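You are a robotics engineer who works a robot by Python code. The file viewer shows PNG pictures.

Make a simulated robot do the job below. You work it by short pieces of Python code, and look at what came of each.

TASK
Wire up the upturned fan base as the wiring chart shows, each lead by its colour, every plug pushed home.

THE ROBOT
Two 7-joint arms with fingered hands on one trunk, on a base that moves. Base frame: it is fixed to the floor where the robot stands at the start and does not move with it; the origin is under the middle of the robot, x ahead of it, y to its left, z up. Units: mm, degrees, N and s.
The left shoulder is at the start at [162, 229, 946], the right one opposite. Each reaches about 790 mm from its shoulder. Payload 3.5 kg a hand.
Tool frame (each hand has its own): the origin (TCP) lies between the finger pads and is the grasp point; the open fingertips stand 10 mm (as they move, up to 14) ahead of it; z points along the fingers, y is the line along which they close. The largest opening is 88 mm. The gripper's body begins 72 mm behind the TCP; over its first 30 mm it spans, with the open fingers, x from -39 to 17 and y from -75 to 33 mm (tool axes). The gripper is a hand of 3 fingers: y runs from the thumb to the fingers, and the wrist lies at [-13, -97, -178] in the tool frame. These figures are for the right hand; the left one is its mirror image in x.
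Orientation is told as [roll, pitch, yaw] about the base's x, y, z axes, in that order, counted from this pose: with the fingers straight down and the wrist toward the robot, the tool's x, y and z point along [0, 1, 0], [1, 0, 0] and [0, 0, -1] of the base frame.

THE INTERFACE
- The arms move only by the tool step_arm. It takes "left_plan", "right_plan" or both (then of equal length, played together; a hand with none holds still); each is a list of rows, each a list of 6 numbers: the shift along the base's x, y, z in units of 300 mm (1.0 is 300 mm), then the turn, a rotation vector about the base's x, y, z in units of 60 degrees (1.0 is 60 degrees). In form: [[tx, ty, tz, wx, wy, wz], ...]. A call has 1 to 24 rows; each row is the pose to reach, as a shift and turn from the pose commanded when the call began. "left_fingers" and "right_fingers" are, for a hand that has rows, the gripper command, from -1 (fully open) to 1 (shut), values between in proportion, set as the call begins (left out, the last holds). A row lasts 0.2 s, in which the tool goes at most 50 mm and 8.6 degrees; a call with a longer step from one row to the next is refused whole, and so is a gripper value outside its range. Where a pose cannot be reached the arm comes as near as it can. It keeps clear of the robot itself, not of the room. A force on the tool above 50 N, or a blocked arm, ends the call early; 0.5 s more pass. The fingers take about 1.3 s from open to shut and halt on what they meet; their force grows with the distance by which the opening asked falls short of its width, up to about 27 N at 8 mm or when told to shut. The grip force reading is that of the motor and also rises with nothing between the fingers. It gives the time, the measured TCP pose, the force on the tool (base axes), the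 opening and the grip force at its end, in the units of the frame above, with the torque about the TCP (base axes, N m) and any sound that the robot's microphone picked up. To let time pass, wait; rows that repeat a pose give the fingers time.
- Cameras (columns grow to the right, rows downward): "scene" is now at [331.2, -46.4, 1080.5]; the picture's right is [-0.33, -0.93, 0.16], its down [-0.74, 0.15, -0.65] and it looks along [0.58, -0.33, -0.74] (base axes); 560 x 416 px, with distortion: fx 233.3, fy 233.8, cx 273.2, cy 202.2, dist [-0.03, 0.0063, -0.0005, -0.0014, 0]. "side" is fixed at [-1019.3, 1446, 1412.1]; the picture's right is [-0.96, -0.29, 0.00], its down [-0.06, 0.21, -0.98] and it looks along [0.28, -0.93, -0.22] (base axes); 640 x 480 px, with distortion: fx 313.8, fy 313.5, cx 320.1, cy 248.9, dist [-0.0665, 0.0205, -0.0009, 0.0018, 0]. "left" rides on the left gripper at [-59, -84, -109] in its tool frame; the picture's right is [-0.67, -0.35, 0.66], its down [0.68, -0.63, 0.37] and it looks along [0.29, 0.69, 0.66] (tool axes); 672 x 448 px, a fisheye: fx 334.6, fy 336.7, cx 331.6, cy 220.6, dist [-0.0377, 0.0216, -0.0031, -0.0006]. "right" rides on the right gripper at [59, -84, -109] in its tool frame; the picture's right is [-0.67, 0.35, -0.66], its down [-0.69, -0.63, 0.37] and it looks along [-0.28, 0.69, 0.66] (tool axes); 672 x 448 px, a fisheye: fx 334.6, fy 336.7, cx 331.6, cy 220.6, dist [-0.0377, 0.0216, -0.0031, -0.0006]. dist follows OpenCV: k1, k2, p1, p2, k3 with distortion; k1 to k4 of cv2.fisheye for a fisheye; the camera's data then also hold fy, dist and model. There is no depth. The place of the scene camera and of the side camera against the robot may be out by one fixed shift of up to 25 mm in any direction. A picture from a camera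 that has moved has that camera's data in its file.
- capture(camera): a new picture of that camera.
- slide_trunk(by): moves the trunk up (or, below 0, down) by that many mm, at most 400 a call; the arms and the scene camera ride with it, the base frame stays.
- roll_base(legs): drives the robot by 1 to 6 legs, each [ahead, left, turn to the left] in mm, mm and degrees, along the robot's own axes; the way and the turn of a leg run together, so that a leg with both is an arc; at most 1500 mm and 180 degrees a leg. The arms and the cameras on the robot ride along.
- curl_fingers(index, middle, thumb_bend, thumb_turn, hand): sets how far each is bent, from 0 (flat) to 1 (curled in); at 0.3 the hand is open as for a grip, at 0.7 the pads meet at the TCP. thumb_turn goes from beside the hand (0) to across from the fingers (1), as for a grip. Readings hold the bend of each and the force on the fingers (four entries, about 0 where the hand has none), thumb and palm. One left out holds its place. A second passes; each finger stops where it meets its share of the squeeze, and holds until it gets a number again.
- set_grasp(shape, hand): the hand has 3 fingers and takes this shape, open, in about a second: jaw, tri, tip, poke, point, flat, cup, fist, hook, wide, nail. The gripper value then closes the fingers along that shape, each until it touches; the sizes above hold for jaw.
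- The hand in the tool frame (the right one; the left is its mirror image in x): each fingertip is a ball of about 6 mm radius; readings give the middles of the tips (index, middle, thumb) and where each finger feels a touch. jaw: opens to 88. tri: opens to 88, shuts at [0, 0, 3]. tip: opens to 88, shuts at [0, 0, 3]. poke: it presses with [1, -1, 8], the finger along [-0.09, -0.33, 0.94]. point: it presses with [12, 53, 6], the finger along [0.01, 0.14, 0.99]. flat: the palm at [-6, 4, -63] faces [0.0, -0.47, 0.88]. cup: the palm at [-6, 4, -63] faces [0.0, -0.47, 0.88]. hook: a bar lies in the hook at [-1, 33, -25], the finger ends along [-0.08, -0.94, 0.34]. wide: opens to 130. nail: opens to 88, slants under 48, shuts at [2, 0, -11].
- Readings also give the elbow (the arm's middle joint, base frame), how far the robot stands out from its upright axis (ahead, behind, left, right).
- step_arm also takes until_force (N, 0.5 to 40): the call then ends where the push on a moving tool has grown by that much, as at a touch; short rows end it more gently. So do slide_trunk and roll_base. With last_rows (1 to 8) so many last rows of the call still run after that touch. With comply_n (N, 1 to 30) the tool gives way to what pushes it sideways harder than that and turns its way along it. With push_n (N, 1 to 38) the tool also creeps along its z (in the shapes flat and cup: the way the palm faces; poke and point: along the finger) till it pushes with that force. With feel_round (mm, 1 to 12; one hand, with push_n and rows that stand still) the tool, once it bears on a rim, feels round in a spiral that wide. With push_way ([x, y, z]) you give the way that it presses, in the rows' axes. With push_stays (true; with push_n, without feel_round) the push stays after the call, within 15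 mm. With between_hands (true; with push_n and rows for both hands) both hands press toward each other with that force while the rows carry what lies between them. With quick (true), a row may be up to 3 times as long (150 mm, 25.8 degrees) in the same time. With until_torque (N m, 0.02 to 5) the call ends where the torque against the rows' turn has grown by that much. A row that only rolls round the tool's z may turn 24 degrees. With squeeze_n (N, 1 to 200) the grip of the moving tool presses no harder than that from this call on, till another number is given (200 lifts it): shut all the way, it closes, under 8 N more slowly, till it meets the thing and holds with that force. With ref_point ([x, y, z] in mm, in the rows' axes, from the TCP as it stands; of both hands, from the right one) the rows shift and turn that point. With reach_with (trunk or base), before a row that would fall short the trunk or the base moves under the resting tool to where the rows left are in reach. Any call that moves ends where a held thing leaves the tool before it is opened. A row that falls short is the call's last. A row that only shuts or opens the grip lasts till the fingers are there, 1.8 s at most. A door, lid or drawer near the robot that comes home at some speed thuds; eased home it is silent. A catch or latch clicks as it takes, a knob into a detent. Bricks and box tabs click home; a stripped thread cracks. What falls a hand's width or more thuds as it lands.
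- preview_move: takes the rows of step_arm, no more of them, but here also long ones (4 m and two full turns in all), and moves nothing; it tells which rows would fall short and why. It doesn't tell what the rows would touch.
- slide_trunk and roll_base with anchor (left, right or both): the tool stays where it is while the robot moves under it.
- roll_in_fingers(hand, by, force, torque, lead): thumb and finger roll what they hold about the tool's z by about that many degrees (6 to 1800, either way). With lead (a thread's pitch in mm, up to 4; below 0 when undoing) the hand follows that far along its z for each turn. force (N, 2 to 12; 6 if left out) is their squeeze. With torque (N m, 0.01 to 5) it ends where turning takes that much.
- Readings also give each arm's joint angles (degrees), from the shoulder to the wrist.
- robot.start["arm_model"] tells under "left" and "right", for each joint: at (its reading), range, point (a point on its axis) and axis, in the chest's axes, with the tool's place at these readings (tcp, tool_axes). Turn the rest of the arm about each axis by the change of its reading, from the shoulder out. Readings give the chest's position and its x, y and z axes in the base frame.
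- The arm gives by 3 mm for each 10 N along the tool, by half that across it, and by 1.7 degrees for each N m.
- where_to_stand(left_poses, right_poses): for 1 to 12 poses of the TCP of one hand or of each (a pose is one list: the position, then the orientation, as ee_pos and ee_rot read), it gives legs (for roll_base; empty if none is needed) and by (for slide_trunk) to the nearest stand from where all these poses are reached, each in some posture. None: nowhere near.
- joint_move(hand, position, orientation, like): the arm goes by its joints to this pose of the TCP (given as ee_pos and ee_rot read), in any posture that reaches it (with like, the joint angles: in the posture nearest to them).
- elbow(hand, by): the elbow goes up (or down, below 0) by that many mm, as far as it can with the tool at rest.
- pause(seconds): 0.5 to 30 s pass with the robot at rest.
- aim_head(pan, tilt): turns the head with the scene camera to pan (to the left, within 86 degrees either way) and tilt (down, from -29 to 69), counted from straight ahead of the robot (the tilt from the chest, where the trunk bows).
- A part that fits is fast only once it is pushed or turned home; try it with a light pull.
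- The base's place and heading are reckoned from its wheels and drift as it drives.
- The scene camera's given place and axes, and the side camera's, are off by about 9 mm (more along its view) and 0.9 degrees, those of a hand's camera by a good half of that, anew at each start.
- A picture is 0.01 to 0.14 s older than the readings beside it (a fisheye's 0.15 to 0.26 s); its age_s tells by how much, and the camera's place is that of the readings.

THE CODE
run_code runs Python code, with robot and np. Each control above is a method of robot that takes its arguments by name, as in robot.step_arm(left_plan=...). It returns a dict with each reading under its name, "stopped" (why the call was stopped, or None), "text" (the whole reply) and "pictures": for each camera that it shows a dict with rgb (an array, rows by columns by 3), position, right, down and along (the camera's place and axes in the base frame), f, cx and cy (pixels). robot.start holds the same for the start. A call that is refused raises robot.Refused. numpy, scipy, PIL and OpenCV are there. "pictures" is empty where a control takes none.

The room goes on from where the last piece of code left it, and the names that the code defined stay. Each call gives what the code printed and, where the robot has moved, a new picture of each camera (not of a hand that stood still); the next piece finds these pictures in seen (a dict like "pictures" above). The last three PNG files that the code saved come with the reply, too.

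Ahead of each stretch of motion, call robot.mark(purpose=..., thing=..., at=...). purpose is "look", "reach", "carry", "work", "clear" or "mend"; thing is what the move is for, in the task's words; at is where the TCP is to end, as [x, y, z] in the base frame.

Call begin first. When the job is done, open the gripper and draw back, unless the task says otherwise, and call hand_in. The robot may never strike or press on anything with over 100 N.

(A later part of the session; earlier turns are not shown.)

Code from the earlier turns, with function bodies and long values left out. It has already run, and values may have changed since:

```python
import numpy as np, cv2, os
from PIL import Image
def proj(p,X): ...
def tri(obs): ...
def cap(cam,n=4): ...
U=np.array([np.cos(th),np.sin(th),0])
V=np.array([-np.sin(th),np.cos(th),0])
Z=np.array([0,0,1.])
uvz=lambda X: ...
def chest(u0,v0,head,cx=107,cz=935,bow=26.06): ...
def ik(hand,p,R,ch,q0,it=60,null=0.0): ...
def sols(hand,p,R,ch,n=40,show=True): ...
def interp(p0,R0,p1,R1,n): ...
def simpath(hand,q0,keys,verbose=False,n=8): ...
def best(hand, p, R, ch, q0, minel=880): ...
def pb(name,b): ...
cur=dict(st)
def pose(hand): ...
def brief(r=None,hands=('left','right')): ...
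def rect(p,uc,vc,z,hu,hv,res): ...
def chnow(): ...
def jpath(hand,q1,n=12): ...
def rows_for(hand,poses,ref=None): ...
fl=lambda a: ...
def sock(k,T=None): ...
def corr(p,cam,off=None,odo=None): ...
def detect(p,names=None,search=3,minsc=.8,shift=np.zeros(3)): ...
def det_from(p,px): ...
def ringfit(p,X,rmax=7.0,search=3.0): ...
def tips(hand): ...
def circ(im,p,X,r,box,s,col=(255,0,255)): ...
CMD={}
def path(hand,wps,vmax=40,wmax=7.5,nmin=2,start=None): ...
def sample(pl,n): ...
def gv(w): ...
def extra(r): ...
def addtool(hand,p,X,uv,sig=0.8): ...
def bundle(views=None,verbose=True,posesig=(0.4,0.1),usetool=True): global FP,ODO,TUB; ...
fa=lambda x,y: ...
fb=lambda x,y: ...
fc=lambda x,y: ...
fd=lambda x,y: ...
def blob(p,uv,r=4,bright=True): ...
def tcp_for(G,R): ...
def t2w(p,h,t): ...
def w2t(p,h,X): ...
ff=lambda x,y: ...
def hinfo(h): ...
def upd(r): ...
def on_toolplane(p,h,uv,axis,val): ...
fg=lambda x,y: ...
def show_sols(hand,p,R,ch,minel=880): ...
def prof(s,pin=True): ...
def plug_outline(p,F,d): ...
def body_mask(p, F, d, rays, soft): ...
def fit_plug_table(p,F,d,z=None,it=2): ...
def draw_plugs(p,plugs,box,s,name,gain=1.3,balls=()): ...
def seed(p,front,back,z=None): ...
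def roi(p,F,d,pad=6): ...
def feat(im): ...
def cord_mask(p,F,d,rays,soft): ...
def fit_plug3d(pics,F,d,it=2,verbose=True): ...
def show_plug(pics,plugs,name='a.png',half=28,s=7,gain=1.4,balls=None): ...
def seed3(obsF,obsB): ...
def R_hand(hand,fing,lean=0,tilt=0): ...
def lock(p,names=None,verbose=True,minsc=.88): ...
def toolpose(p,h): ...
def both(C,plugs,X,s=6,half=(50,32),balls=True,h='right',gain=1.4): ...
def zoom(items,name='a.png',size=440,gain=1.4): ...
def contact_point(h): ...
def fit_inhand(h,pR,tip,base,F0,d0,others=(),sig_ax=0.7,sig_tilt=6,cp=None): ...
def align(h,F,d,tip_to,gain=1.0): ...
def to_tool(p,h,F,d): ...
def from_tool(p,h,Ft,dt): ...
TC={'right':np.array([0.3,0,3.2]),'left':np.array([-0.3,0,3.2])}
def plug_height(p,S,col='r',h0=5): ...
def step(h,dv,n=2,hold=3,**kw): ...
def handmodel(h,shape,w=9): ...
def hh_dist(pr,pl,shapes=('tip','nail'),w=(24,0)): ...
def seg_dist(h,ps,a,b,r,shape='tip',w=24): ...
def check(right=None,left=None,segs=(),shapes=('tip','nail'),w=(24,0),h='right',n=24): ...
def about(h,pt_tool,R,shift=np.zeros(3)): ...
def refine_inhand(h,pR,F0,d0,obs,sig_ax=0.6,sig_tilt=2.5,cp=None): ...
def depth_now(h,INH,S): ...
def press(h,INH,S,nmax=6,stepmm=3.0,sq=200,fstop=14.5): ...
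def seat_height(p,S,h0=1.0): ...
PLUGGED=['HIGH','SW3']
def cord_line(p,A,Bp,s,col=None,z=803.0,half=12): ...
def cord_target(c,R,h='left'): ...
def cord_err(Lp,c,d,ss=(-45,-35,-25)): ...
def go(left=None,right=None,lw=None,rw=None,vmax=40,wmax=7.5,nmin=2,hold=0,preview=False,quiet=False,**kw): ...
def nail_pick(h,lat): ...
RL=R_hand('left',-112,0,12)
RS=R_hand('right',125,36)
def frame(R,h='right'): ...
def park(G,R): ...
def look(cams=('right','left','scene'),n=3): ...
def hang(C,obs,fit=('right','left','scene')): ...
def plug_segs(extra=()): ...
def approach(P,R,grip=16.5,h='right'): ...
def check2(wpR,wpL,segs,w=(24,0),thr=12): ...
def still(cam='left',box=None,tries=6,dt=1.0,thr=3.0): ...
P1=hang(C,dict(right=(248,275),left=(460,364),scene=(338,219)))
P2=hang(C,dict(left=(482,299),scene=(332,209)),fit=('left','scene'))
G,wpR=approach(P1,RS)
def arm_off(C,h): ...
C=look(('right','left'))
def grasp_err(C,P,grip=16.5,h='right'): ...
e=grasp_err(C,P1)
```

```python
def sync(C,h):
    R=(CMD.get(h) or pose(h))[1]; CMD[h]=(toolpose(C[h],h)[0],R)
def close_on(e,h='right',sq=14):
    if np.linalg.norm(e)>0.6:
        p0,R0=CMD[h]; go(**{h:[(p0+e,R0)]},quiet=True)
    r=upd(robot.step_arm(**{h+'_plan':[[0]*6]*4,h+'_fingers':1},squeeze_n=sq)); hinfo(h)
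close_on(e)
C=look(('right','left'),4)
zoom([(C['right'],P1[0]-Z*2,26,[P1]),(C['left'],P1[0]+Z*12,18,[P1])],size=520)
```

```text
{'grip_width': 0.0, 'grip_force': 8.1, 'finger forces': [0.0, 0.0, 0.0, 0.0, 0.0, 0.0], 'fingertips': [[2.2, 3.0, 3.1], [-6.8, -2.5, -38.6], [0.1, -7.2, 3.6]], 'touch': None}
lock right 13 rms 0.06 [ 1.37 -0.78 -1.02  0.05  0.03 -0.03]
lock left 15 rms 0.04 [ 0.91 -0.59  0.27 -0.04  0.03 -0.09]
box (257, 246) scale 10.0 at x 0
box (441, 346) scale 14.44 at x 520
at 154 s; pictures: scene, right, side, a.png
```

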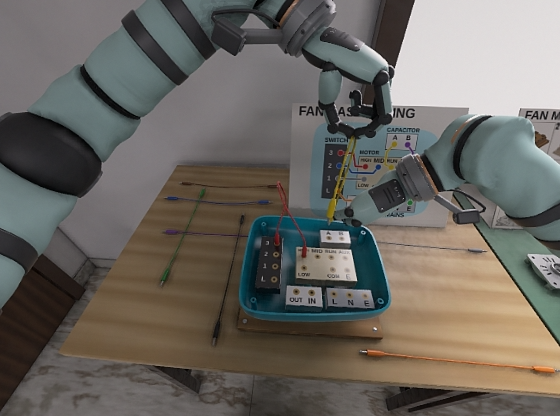

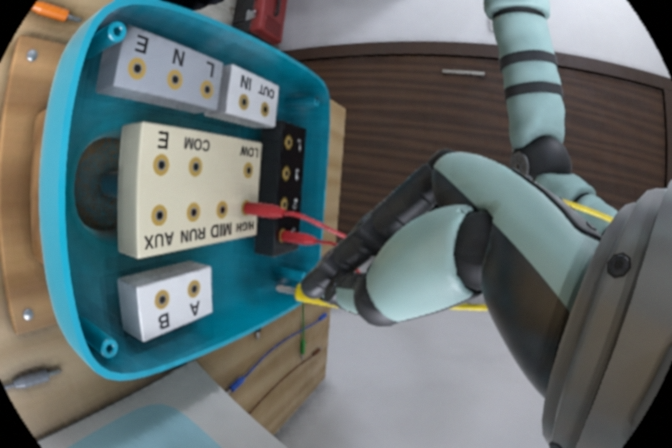

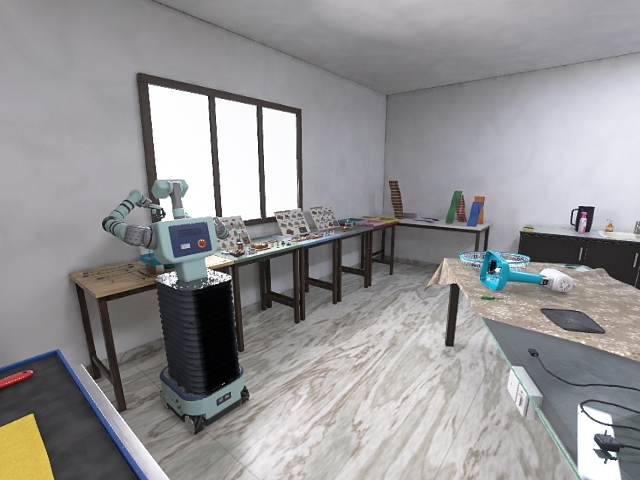

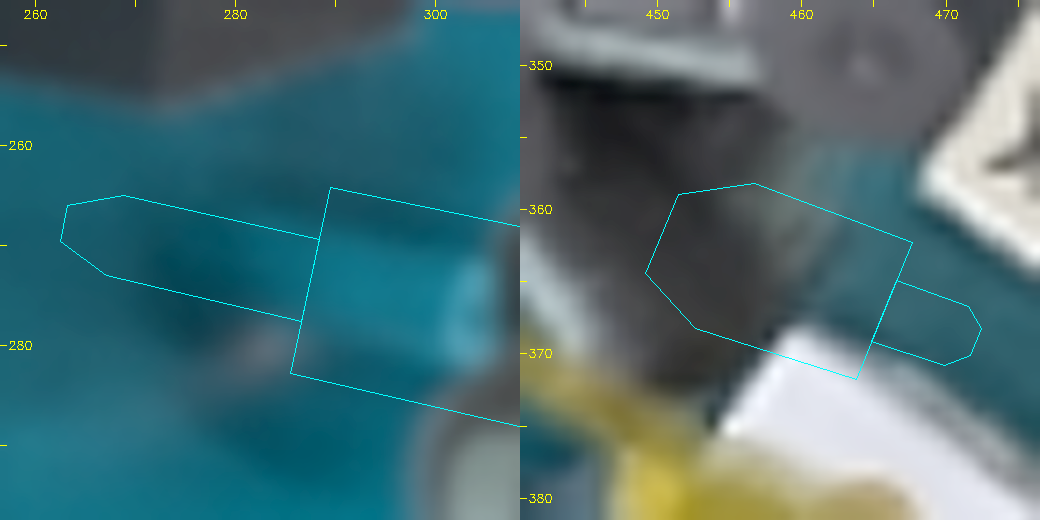

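```python
e=grasp_err(C,P1)
robot.mark(purpose='mend',thing='yellow lead, first plug',at=fl(pose('right')[0]))
r=upd(robot.step_arm(right_plan=[[0]*6]*2,right_fingers=gv(20))); hinfo('right')
still('right',(250,240,340,300),dt=2.1,tries=4,thr=8)
C=look(('right','left'),3); hinfo('right'); both(C,[P1],G)
```

```text
err lean -0.1 fingers 0.4 up -0.2 tips [ 1.2 -2.1  3.4]
{'grip_width': 19.1, 'grip_force': 0.0, 'finger forces': [0.0, 0.0, 0.1, 0.0, 0.0, 0.0], 'fingertips': [[0.0, 17.0, 4.4], [-6.8, -2.5, -38.6], [-0.2, -15.5, 1.9]], 'touch': None}
t 157.8 diff 123.8
t 159.9 diff 26.1
t 162.0 diff 14.9
lock right 13 rms 0.06 [ 1.38 -0.78 -1.02  0.05  0.03 -0.03]
lock left 15 rms 0.04 [ 0.92 -0.61  0.25 -0.03  0.03 -0.09]
{'grip_width': 19.0, 'grip_force': 0.0, 'finger forces': [0.1, 0.1, 0.0, 0.0, 0.0, 0.0], 'fingertips': [[0.0, 17.0, 4.4], [-6.8, -2.5, -38.6], [-0.2, -15.5, 1.9]], 'touch': None}
at 162 s; pictures: scene, right, side, a.png
```

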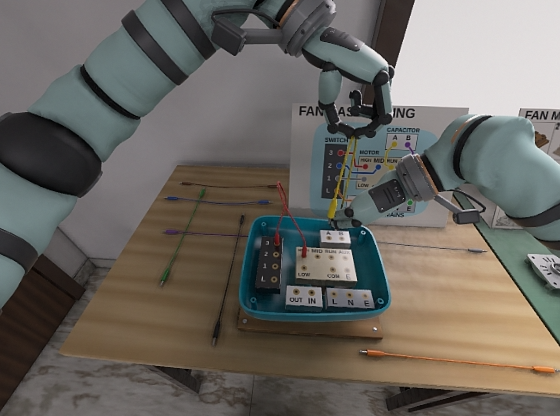

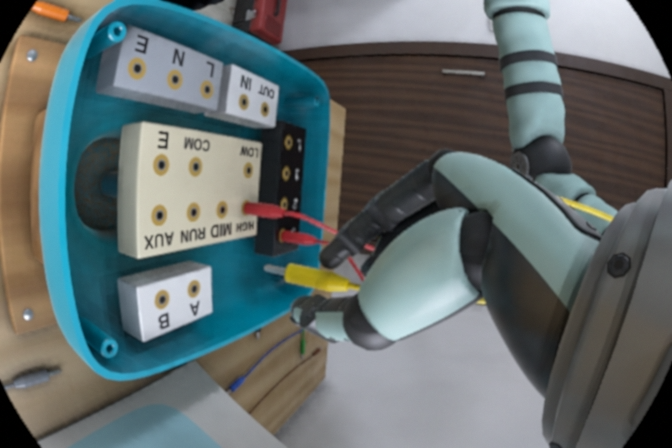

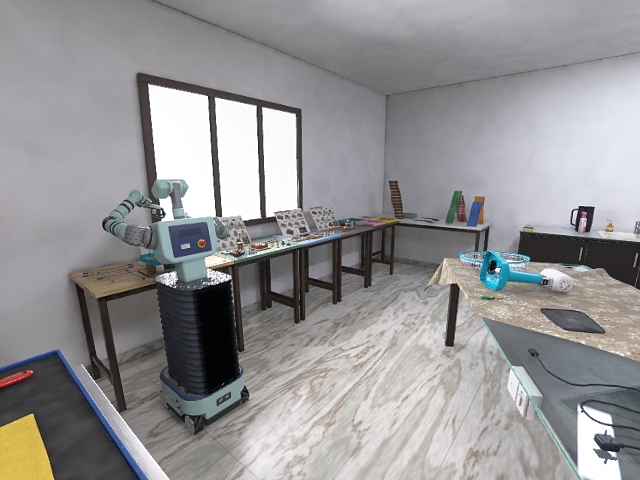

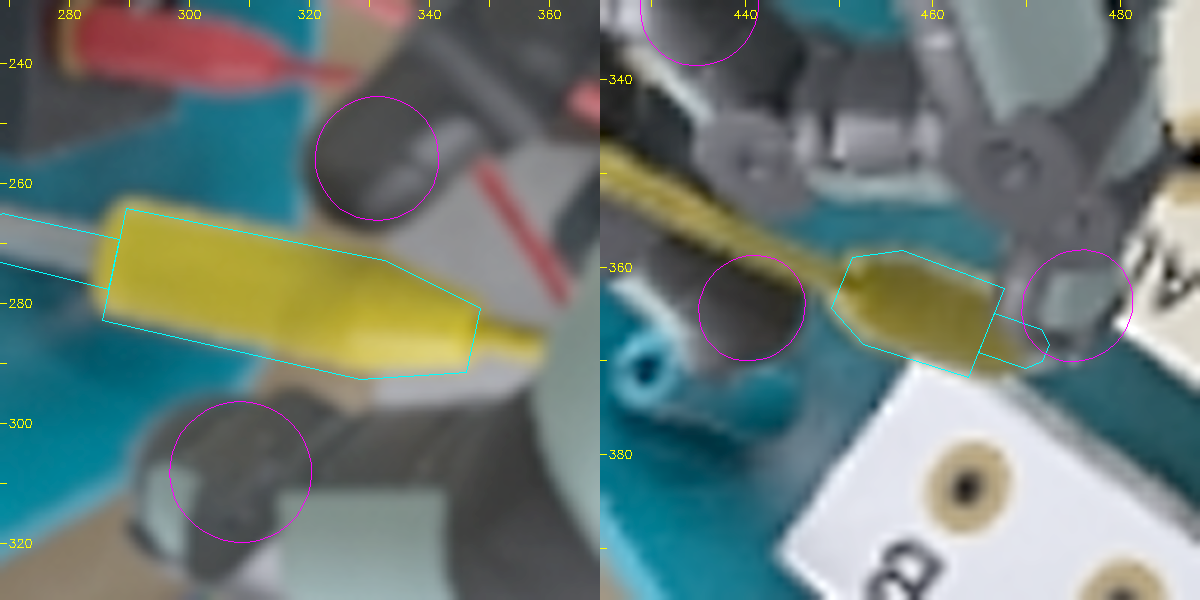

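```python
hl,yv=frame(RS)
p0,R0=CMD['right']; r=go(right=[(p0-hl*1.1,R0)],hold=1,quiet=True)
r=upd(robot.step_arm(right_plan=[[0]*6]*2,right_fingers=1,squeeze_n=5)); hinfo('right'); print(cur['time_s'])
C=look(('right','left'),3)
zoom([(C['right'],P1[0]-Z*2,26,[P1]),(C['left'],P1[0]+Z*12,18,[P1])],size=520)
```

```text
{'grip_width': 2.1, 'grip_force': 4.9, 'finger forces': [4.8, 0.0, 0.0, 0.0, 4.8, 0.0], 'fingertips': [[0.8, 6.8, 3.8], [-6.8, -2.8, -43.9], [-0.6, -10.2, 2.4]], 'touch': [[1.1, 3.1, 4.0], None, [0.0, -5.7, 3.5]]}
163.9
lock right 13 rms 0.06 [ 0.34 -0.71 -0.02  0.    0.   -0.05]
lock left 16 rms 0.04 [ 0.91 -0.62  0.23 -0.03  0.03 -0.09]
box (257, 244) scale 10.0 at x 0
box (441, 346) scale 14.44 at x 520
at 164 s; pictures: scene, right, side, a.png
```

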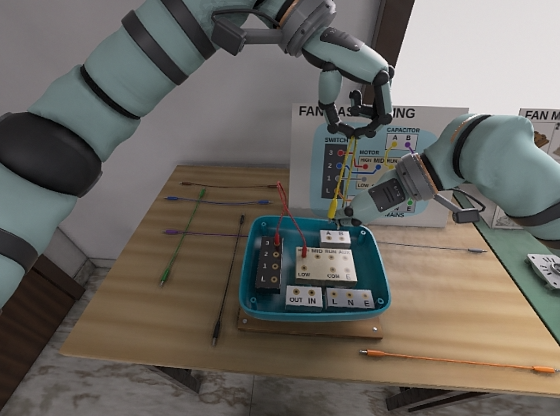

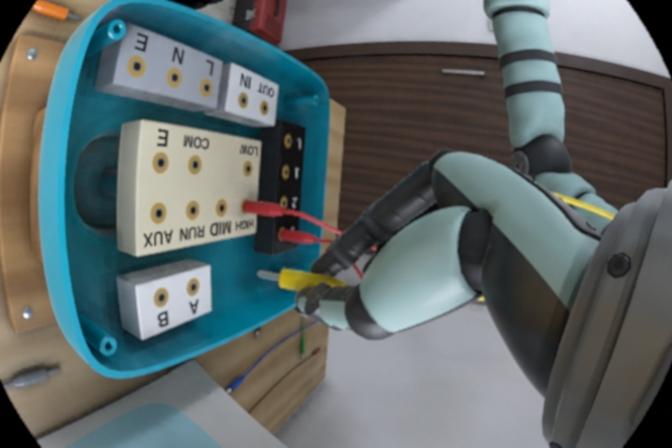

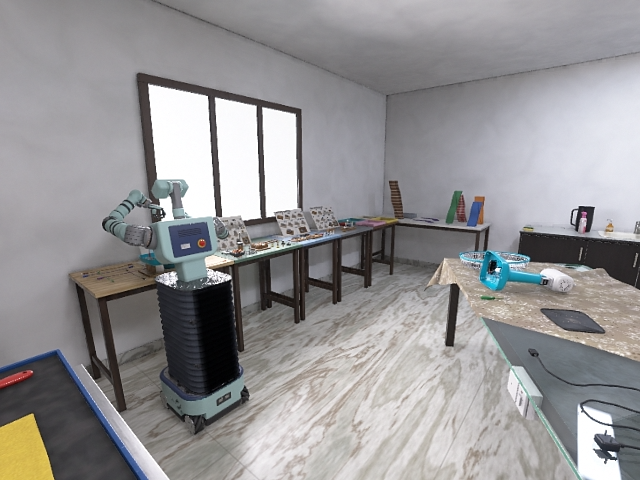

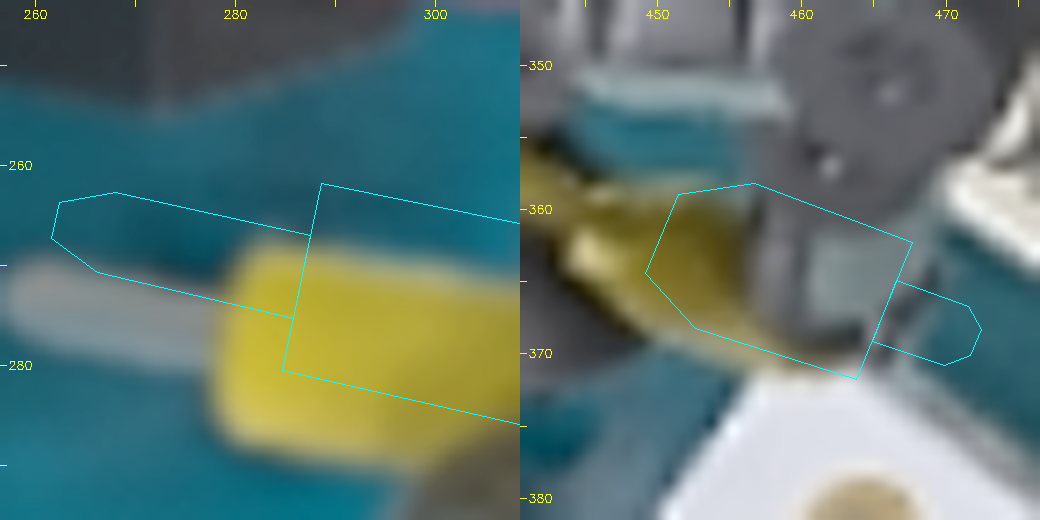

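```python
def pin_obs(p,tip,base): return [(p,-13.6,np.array(tip),.5),(p,-3,np.array(base),.35,True)]
Fh,dh=refine_inhand('right',C['right'],*P1,pin_obs(C['right'],(257,273),(274,276.3))+[(C['left'],30,(446.5,362),1.0)],sig_tilt=4)
INH=to_tool(C['right'],'right',Fh,dh); sync(C,'right')
S_=sock('A'); pt,Rt=align('right',Fh,dh,S_+Z*5,.7)
mv=pt-CMD['right'][0]
wpR=[(pt+Z*18,Rt),(pt,Rt)]; pl=CMD['left'][0]+mv-Z*17; wpL=[(pl,RL)]
check2(wpR,wpL,plug_segs(),w=(9,0))
robot.mark(purpose='carry',thing='yellow plug to A',at=fl(pt))
r=go(right=wpR,left=wpL,vmax=14,hold=2,squeeze_n=14); hinfo('right')
C=look(('right','left'),4)
Fp,dp=from_tool(C['right'],'right',*INH); print(uvz(Fp+14*dp-S_))
zoom([(C['right'],Fp+dp*5,24,[(Fp,dp)]),(C['left'],Fp+Z*12,18,[(Fp,dp)])],size=520)
```

```text
chi2 4.4 tip [631.53  27.02 953.58] sd [0.36 0.96 0.57] d [ 0.001 -0.06  -0.998] tilt 3.4 grip at 17.7
hands 35.8 ('wrist', 'md0', 22)
left uvz [ 629.    47.2 1080.2] rot [0.2, -11.9, -135.3] F [0.4 0.4 0.2] w 0.0 gf 14.0 q [  94.   29.  -43.   74.  145. -100.  -15.] el [ 534.  374. 1114.]
right uvz [651.4  34.9 939.2] rot [-37.5, -1.7, 102.1] F [0.1 0.1 0.7] w 1.5 gf 13.9 q [ 56.  48. -30. 106. 120. -81. -61.] el [ 444. -301.  987.]
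{'grip_width': 1.5, 'grip_force': 13.9, 'finger forces': [14.1, 0.0, 0.0, 0.0, 14.1, 0.1], 'fingertips': [[0.4, 5.4, 4.1], [-5.6, -2.3, -49.6], [-1.4, -8.8, 2.3]], 'touch': [[0.4, 3.2, 4.2], None, [-1.0, -5.5, 2.7]]}
lock right 12 rms 0.09 [ 1.06 -1.35 -0.46  0.06 -0.01  0.09]
lock left 13 rms 0.05 [ 0.82 -0.62 -0.23 -0.04  0.07 -0.07]
[-0.12112458 -0.08220109  4.81740624]
box (248, 252) scale 10.83 at x 0
box (429, 344) scale 14.44 at x 520
at 166 s; pictures: scene, right, left, side, a.png
```

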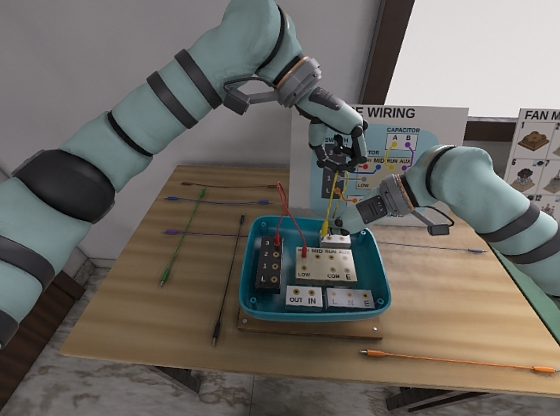

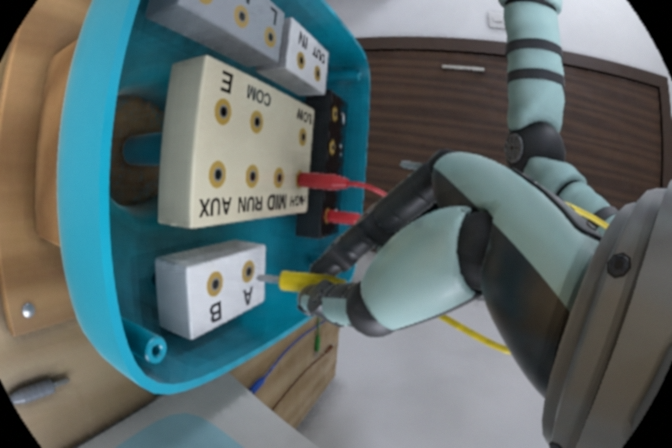

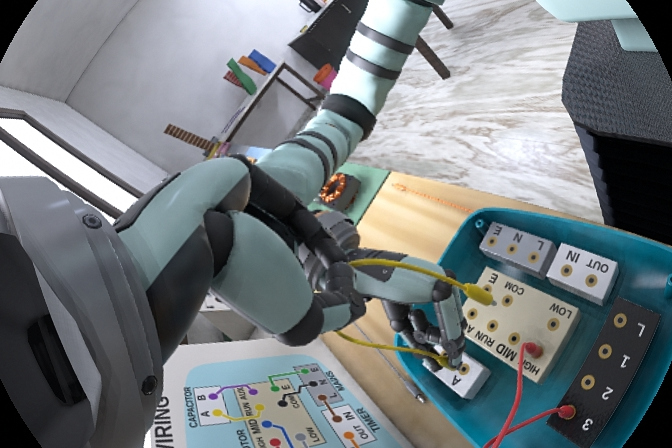

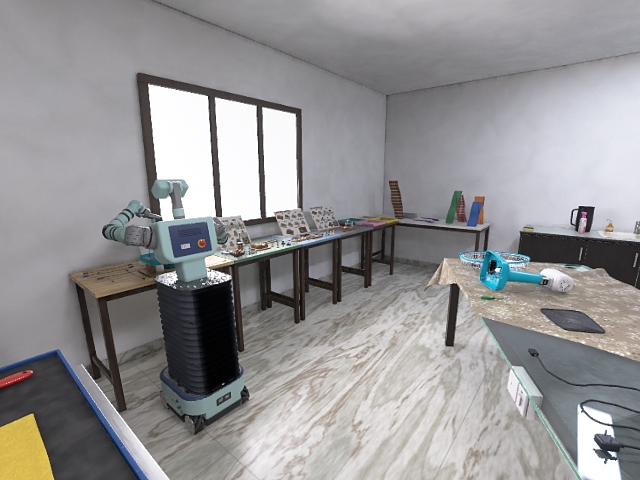

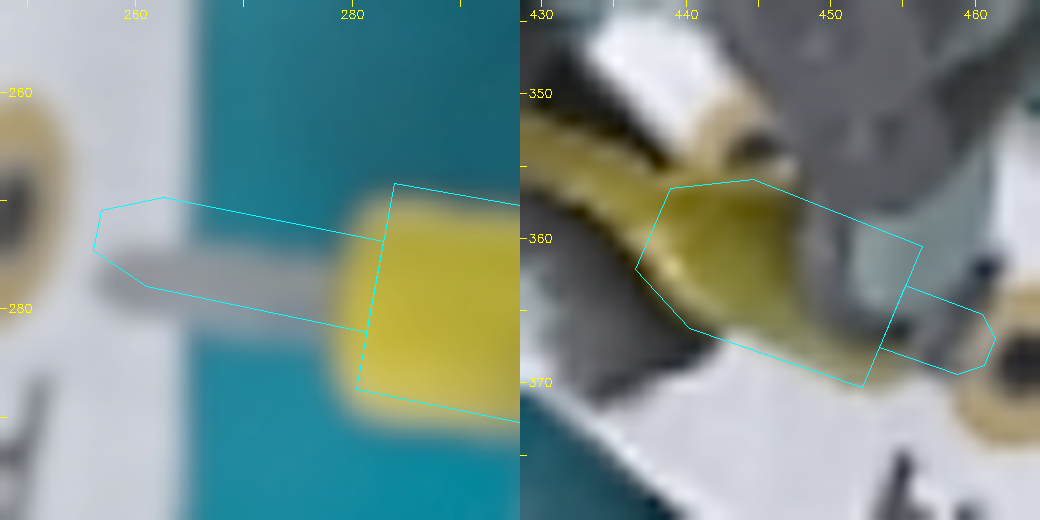

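```python
Fh,dh=refine_inhand('right',C['right'],Fp,dp,pin_obs(C['right'],(256.3,276.9),(276,279.3))+[(C['left'],30,(437.5,359),1.0)],sig_tilt=4)
print(uvz(Fh+14*dh-S_))
def enter(C,Fh,dh,S,gain=.8,h='right'):
    global INH
    INH=to_tool(C[h],h,Fh,dh); sync(C,h); pt,Rt=align(h,Fh,dh,S,gain)
    rows=rows_for(h,[(pt+Z*z,Rt) for z in (3.5,2.5,0,-2.5,-5,-7,-7)],CMD[h])
    r=upd(robot.step_arm(**{h+'_plan':rows},until_force=5)); CMD.pop(h,None); brief(r,[h]); hinfo(h)
    p,dep=depth_now(h,INH,S); print('depth',dep); return p,dep
robot.mark(purpose='work',thing='yellow plug into A',at=fl(pt-Z*19))
p,dep=enter(C,Fh,dh,S_)
zoom([(p,S_+Z*6,24,[from_tool(p,'right',*INH)])],size=480)
```

```text
chi2 4.9 tip [654.09  33.5  906.4 ] sd [0.38 1.01 0.57] d [ 0.046 -0.05  -0.998] tilt 3.9 grip at 18.1
[ 1.63246032 -0.62166678  4.78987068]
STOPPED: stopped in row 6 (right hand): the force on the tool changed by as much as was asked; the commanded pose now lies on the row's line, as far along as the tool got
right uvz [650.2  35.8 934.5] rot [-37.0, -4.8, 102.0] F [0.1 0.4 0.2] w 1.5 gf 14.2 q [ 54.  48. -29. 105. 122. -81. -62.] el [ 438. -300.  981.]
{'grip_width': 1.5, 'grip_force': 14.2, 'finger forces': [14.0, 0.0, 0.1, 0.0, 14.3, 0.0], 'fingertips': [[0.4, 5.4, 4.1], [-5.6, -2.3, -49.6], [0.2, -8.9, 2.6]], 'touch': [[0.8, 3.9, 3.7], None, [0.1, -6.1, 2.5]]}
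depth 1.5
box (244, 255) scale 10.0 at x 0
at 168 s; pictures: scene, right, side, a.png
```

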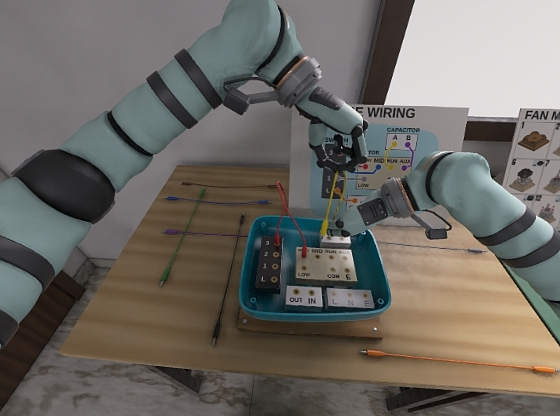

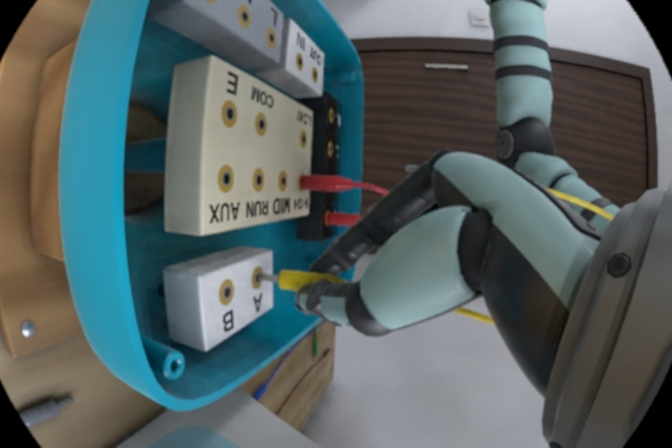

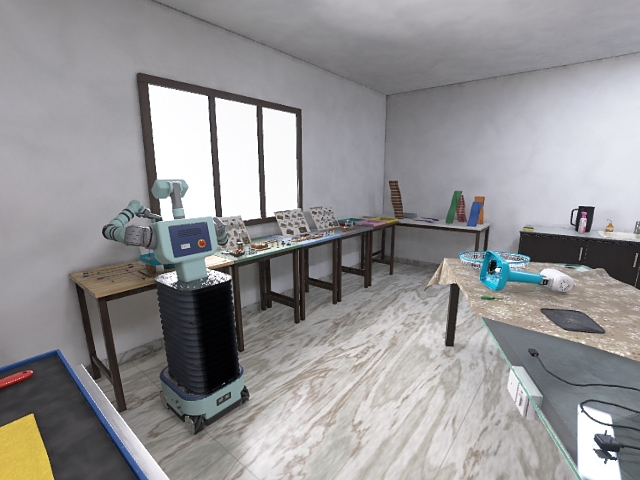

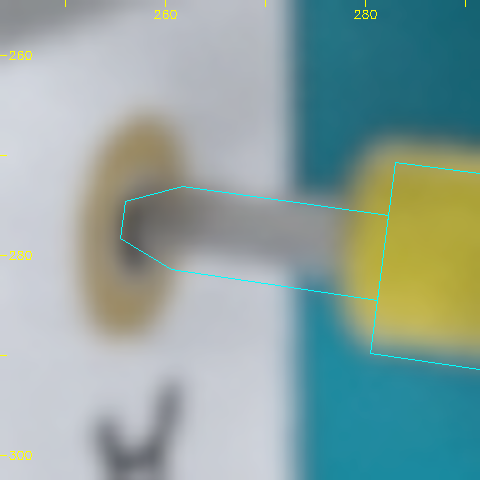

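```python
import inspect
names=['go','step','look','hang','sync','approach','grasp_err','refine_inhand','pin_obs','align','enter','press','seat_height','plug_height','zoom','both','close_on','park','frame','check2','plug_segs','cord_target','cord_err','nail_pick','still','to_tool','from_tool','depth_now','R_hand','cord_line','fit_plug3d','lock','upd','brief','pose','toolpose','cap','corr','proj','tri','onz','rect','crop','draw_plugs','fit_plug_table','seed','bundle','best','show_sols','chnow','extra','hinfo']
C=look()
Fh,dh=from_tool(C['right'],'right',*INH)
print(uvz(Fh),uvz(dh),uvz(Fh+14*dh),uvz(S_))
zoom([(C['right'],S_+Z*5,22,[]),(C['right'],S_+Z*5,22,[(Fh,dh)]),(C['left'],S_+Z*12,22,[])])
Image.fromarray(np.hstack([C['right']['rgb'],C['left']['rgb']])).save('b.png')
print(proj(C['right'],S_),proj(C['left'],S_))
```

```text
lock right 9 rms 0.10 [ 1.57 -0.19 -0.31 -0.02 -0.03  0.07]
lock left 14 rms 0.05 [ 0.77 -0.01  0.06 -0.05  0.07 -0.05]
lock scene 12 rms 0.08 [ 0.71  0.69  0.06 -0.04  0.09  0.01]
[652.40733471  35.15601858 914.16929684] [ 0.00909189 -0.00665767 -0.9999365 ] [652.53462114  35.06281126 900.17018578] [652.46068999  34.12555566 901.61394321]
box (244, 256) scale 10.0 at x 0
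box (244, 256) scale 10.0 at x 440
box (435, 344) scale 10.0 at x 880
[257.37997676 277.21044163] [463.66805991 368.46090749]
at 168 s; pictures: a.png, b.png
```

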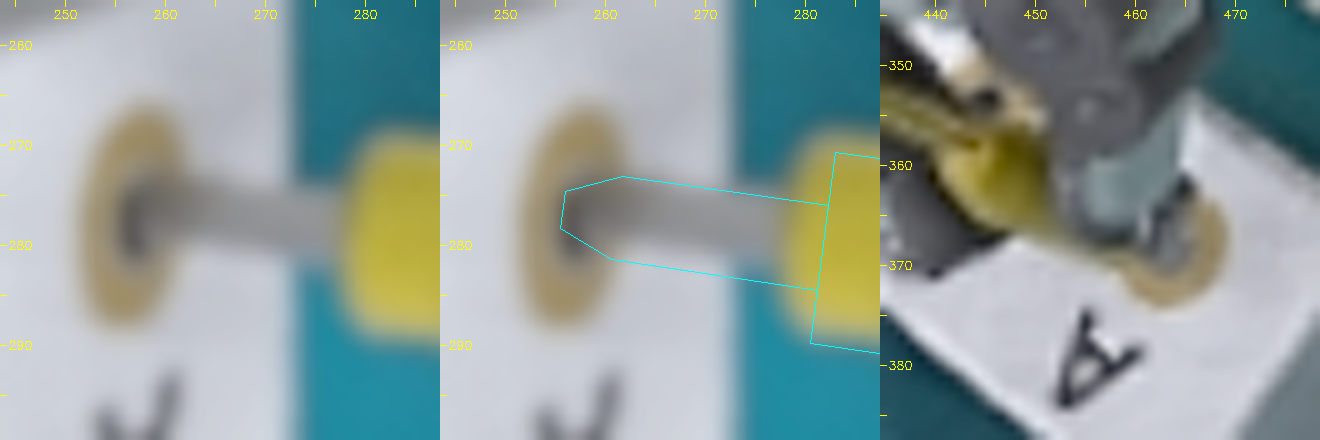

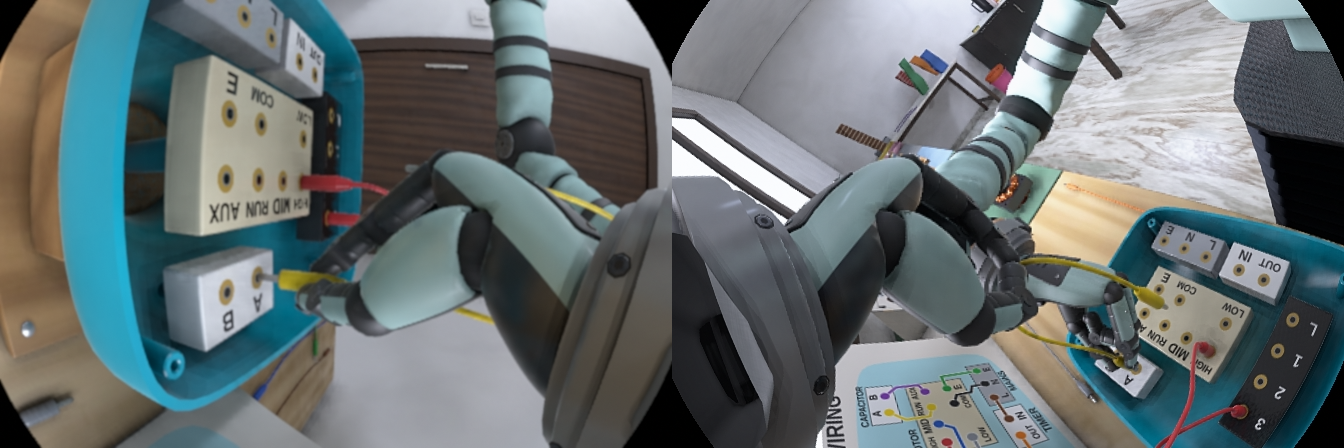

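```python
pR=C['right']
for dv in (U,V,Z): print(proj(pR,S_+dv)-proj(pR,S_), proj(C['left'],S_+dv)-proj(C['left'],S_))
im=pR['rgb'].astype(float)
for x in (262,265,268,270,275,276,280,282,284):
    print(x,np.round(im[266:292,x].mean(1)).astype(int))
F2,d2=refine_inhand('right',pR,Fh,dh,[(pR,-3,np.array([275,277.9]),.3,True),(pR,-9,np.array([264,276.8]),.3,True),(pR,2,np.array([284,279.2]),.3,True)],sig_tilt=3)
zoom([(pR,S_+Z*5,22,[(F2,d2)]),(C['left'],S_+Z*12,22,[(F2,d2)]),(C['scene'],S_+Z*12,16,[(F2,d2)])])
```

```text
[0.02115701 2.01536658] [-0.64928067  0.91722545]
[ 1.02819078 -0.47990016] [0.74905418 0.56735632]
[1.80322746 0.29761278] [-0.46767858 -0.17256298]
262 [160 152 146 139 133 128 120 107  94  88  88  91  97 111 132 151 165 170
 172 175 178 180 180 181 184 184]
265 [161 159 160 161 162 160 153 137 120 110 108 110 112 124 145 167 180 184
 181 181 181 182 183 184 188 191]
268 [161 163 166 169 172 174 172 163 146 129 118 116 117 122 137 158 178 184
 186 184 183 184 185 187 189 191]
270 [165 166 170 172 173 175 174 168 152 132 123 120 118 118 131 152 174 186
 187 186 186 184 186 187 189 190]
275 [ 65  66  64  63  63  62  63  70  89 108 118 121 120 119 119 117 109  97
  89  86  86  87  86  87  87  88]
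276 [ 66  65  65  63  63  63  64  70  86 105 115 118 117 117 117 115 107  98
  90  87  86  85  85  85  86  86]
280 [ 63  61  64  73  83  90  95  98 101 105 107 109 112 114 118 120 121 124
 127 129 130 128 121 107  94  87]
282 [ 59  61  71  89 103 109 108 105 106 109 112 114 116 117 117 119 120 124
 128 131 133 136 131 116  99  89]
284 [ 58  59  71  90 106 112 109 105 106 108 111 113 114 115 116 116 119 123
 127 129 132 134 131 117  99  88]
chi2 1.0 tip [652.31  35.85 900.17] sd [0.56 1.75 0.6 ] d [ 0.022 -0.011 -1.   ] tilt 1.4 grip at 17.5
box (244, 256) scale 10.0 at x 0
box (435, 344) scale 10.0 at x 440
box (313, 217) scale 13.75 at x 880
at 168 s; pictures: a.png
```

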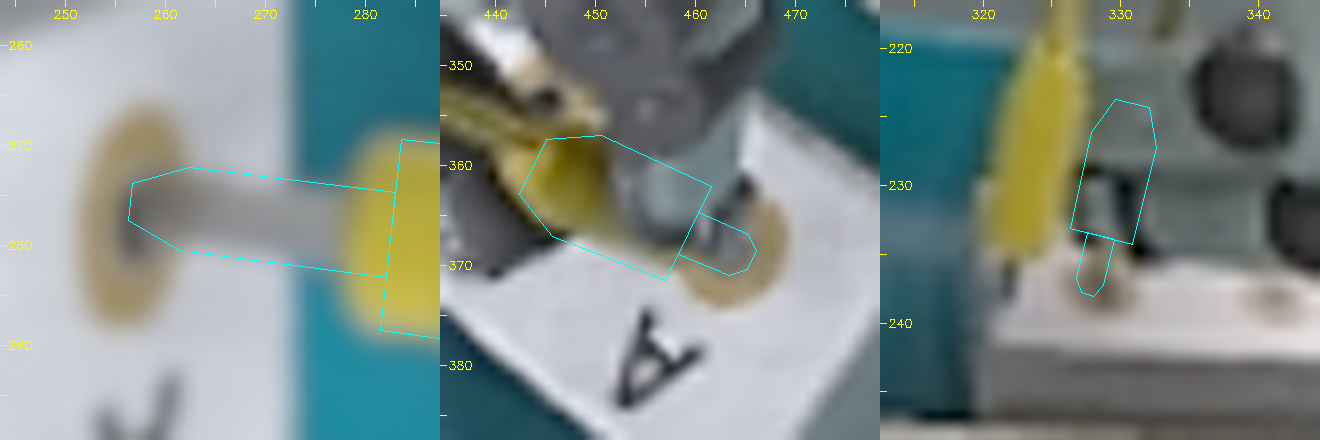

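```python
robot.mark(purpose='work',thing='yellow plug into capacitor socket A',at=list(map(float,pose('right')[0]-Z*12)))
nud=U*0.35-V*0.8
rows=[fl(np.r_[(nud+Z*z)/300,0,0,0]) for z in (0,-1.5,-3.5,-5.5,-5.5)]
r=upd(robot.step_arm(right_plan=rows,until_force=7)); CMD.pop('right',None); brief(r,['right']); hinfo('right')
p,dep=depth_now('right',INH,S_); print(dep,plug_height(p,S_,h0=14-dep))
zoom([(p,S_+Z*5,22,[]),(p,S_+Z*5,22,[from_tool(p,'right',*INH)])])
```

```text
right uvz [651.   33.7 929. ] rot [-37.2, -4.9, 102.0] F [ 0.6 -0.2  3.6] w 1.5 gf 14.5 q [ 53.  48. -29. 105. 122. -80. -63.] el [ 433. -300.  972.]
{'grip_width': 1.5, 'grip_force': 14.5, 'finger forces': [14.3, 0.1, 0.0, 0.1, 14.6, 0.0], 'fingertips': [[0.4, 5.4, 4.1], [-5.6, -2.3, -49.6], [0.7, -8.9, 2.6]], 'touch': [[0.4, 1.8, 3.7], None, [0.1, -5.9, 3.6]]}
5.6 9.5
box (253, 258) scale 10.0 at x 0
box (253, 258) scale 10.0 at x 440
at 169 s; pictures: scene, right, side, a.png
```

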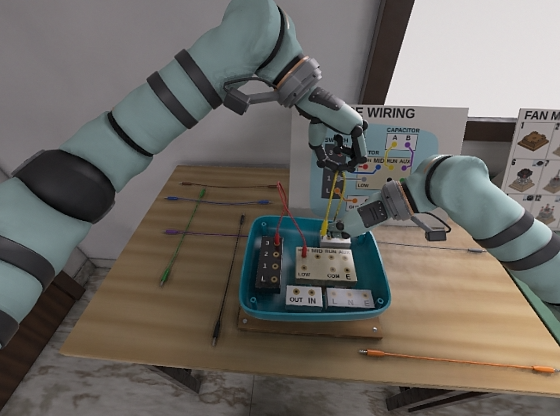

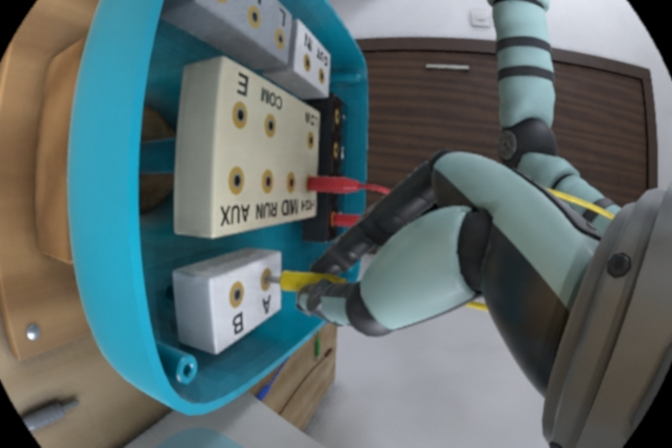

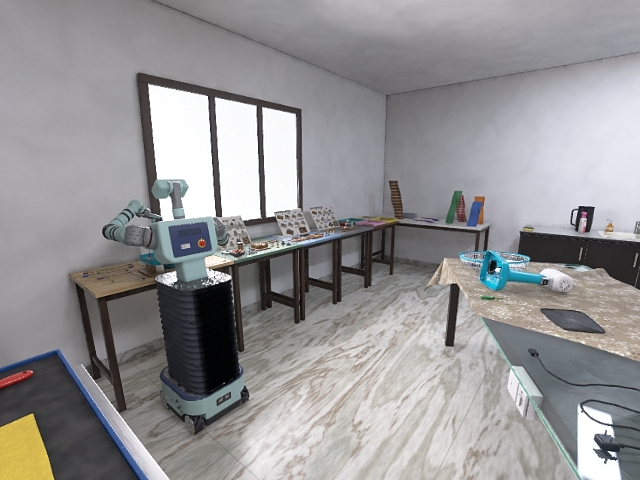

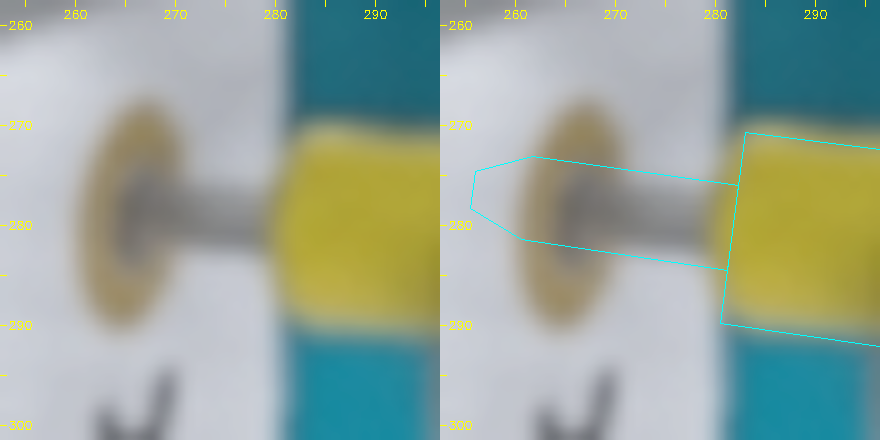

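```python
def press(h,INH,S,nmax=6,sq=200,dep0=None,dmax=16.0):
    R=pose(h)[1]; zt=R[:,2]; comp=(zt-Z*(zt@Z))*abs(zt@Z)*0.15
    f=np.array(cur[h+'_force'],float); dep=dep0 if dep0 is not None else 6.; f[:2]*=.5
    for i in range(nmax):
        st=float(np.clip(dmax-dep+.6,1.5,3.5))
        dv=-Z*st+comp*3.5*(1 if f[2]<8 else .4)+np.clip(np.r_[f[:2],0]*.15,-.5,.5)
        r=step(h,dv,n=2,hold=2,squeeze_n=sq)
        f=np.array(r.get(h+'_mean force',cur[h+'_force'])); p,dep=depth_now(h,INH,S)
        t=t2w(p,h,cur[h+'_fingertips'])[[0,2]]
        try: ph=plug_height(p,S,h0=max(14-dep,0)+2)
        except Exception as e: ph=None
        print('   depth',dep,'pinch',uvz(t.mean(0)-S).round(1),'ph',ph)
        if f[2]>13.5 or np.linalg.norm(f[:2])>6 or dep>=dmax-.7: break
    return p
p=press('right',INH,S_,dep0=5.6)
pl=lock(corr(cap('left',3),'left'))
zoom([(p,S_+Z*5,30,[]),(pl,S_+Z*10,22,[])])
```

```text
[651.3  33.5 925.5] F [-0.1  0.3  4.1] gf 27.3 27.8 28.1 [[1.2, 4.4, 3.8], None, [-0.4, -4.7, 1.8]] []
   depth 8.7 pinch [-1.3  1.3 23.8] ph 7.0
[650.5  34.8 925.2] F [-0.1  0.1  8.5] gf 26.8 28.2 28.8 [[0.0, 3.8, 4.6], None, [-2.0, -3.5, 2.4]] []
   depth 11.5 pinch [-0.2  1.8 21.1] ph 5.3
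[651.5  33.5 922.9] F [ 0.1 -0.7 15.4] gf 27.0 28.2 30.1 [[0.0, 4.3, 3.9], None, [-2.3, -4.6, 1.0]] []
   depth 12.1 pinch [-1.1  2.8 21.1] ph 6.3
lock left 14 rms 0.05 [ 0.56  0.59 -1.04 -0.03  0.16  0.03]
box (257, 251) scale 7.33 at x 0
box (436, 345) scale 10.0 at x 440
at 172 s; pictures: scene, right, side, a.png
```

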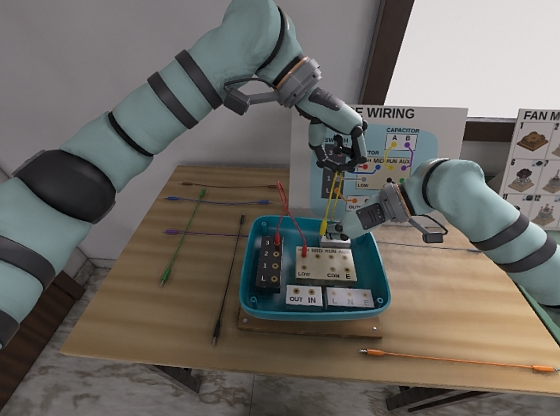

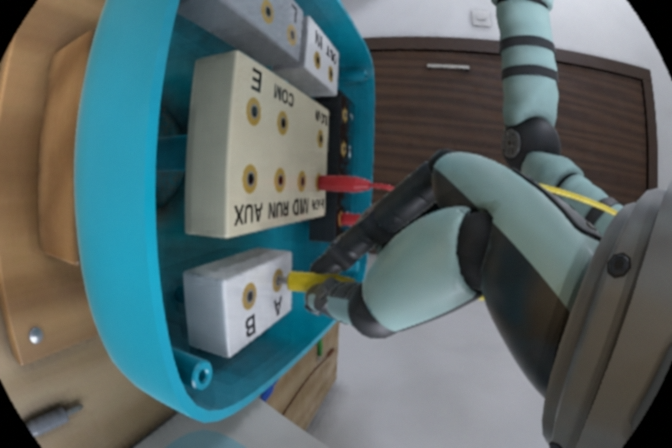

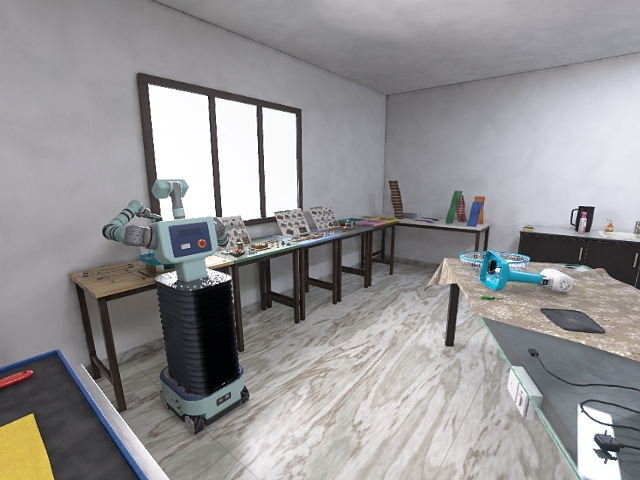

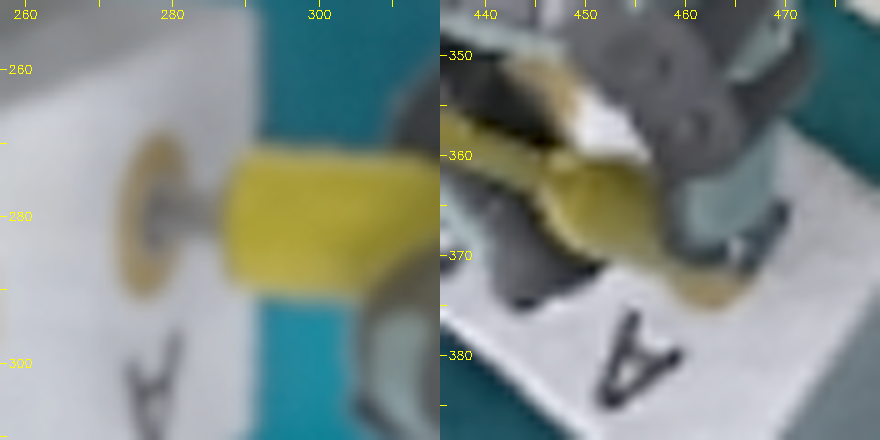

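```python
C=look()
m=(S_+Z*6,-Z)
zoom([(C['right'],S_+Z*14,34,[m]),(C['left'],S_+Z*18,22,[m]),(C['scene'],S_+Z*18,16,[m])])
r=robot.capture(camera='right')
print({k:v for k,v in cur.items() if k.startswith('right')})
print(uvz(t2w(C['right'],'right',cur['right_fingertips'])-S_).round(1))
tc=np.array([cur['right_touch'][0],cur['right_touch'][2]]); print(uvz(t2w(C['right'],'right',tc)-S_).round(1))
print(plug_height(C['right'],S_,h0=8),seat_height(C['left'],S_,5))
```

```text
lock right 5 rms 0.11 [ 1.62 -1.05  0.01  0.03 -0.01 -0.03]
lock left 14 rms 0.05 [ 0.55  0.58 -1.04 -0.03  0.16  0.03]
lock scene 13 rms 0.15 [ 0.52  0.75 -0.22 -0.02  0.1  -0.01]
box (271, 250) scale 6.47 at x 0
box (431, 344) scale 10.0 at x 440
box (313, 215) scale 13.75 at x 880
{'right_ee_pos': [612.8, -223.7, 922.9], 'right_ee_rot': [-37.5, -5.1, 102.0], 'right_force': [-0.8, 0.9, 15.0], 'right_ft_torque': [0.07, -0.01, -0.03], 'right_grip_width': 0.1, 'right_grip_force': 27.0, 'right_shape': 'tip', 'right_bend': [0.67, 1.0, 0.68, 1.0], 'right_finger forces': [28.2, 0.0, 0.0, 0.1, 30.1, 0.0], 'right_fingertips': [[1.2, 6.9, 3.3], [-5.6, -2.3, -49.6], [-3.1, -6.9, 1.3]], 'right_joint angles': [52.7, 47.0, -29.3, 104.1, 121.0, -80.1, -64.5], 'right_elbow': [281.9, -448.6, 971.4], 'right_mean force': [-0.18, -0.63, 15.37], "right joints allow a turn about the tool's z of": [130.0, -60.0], 'right_touch': [[0.0, 4.3, 3.9], None, [-2.3, -4.6, 1.0]]}
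[[ -6.1   7.9  19.6]
 [-20.5 -18.3  64.7]
 [  3.8  -2.4  22.6]]
[[-3.5  6.5 19.6]
 [ 1.8 -1.  22.5]]
6.8 7.9
at 172 s; pictures: a.png
```

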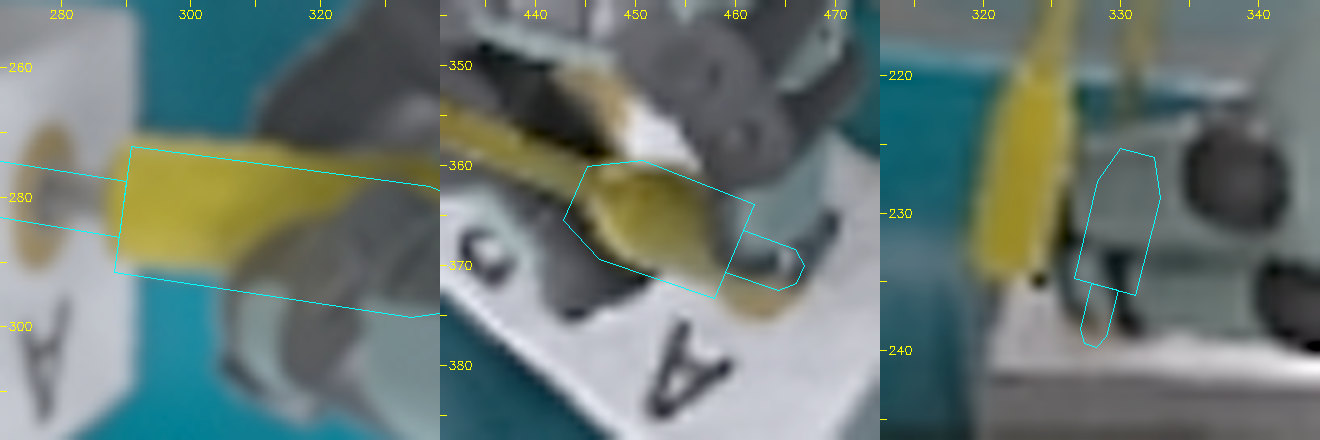

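```python
def moment(h,p,S):
    a,R=toolpose(p,h); f=np.array(cur.get(h+'_mean force',cur[h+'_force']),float); tq=np.array(cur[h+'_ft_torque'])*1000
    return tq+np.cross(a-(S-Z*4),f)
def pinfo(h,S):
    p,dep=depth_now(h,INH,S); t=t2w(p,h,cur[h+'_fingertips'])[[0,2]]; M=moment(h,p,S)
    try: ph=plug_height(p,S,h0=max(14-dep,0)+4)
    except Exception as e: ph=None
    print('   depth',dep,'pinch',uvz(t.mean(0)-S).round(1),'dz',round(t[1,2]-t[0,2],1),'ph',ph,'M',uvz(M).round(0),'tq',cur[h+'_ft_torque']); return p,dep,M,ph,t.mean(0)-S
print(uvz(moment('right',C['right'],S_)))
r=step('right',U*0.9-V*1.7-Z*0.3,n=2,hold=2)
p,dep,M,ph,pc=pinfo('right',S_)
zoom([(p,S_+Z*14,34,[(S_+Z*ph,-Z)])])
```

```text
[107.53591716  63.60185767 -28.28212756]
[651.3  31.7 920.6] F [ 0.2  1.2 12.8] gf 27.1 27.2 26.9 [[0.0, 4.8, 4.1], None, [-1.0, -3.3, 1.6]] []
   depth 13.7 pinch [-1.   1.3 19.4] dz 2.7 ph 3.8 M [ 47.  49. -33.] tq [0.08, -0.02, -0.03]
box (276, 248) scale 6.47 at x 0
at 173 s; pictures: scene, side, a.png
```

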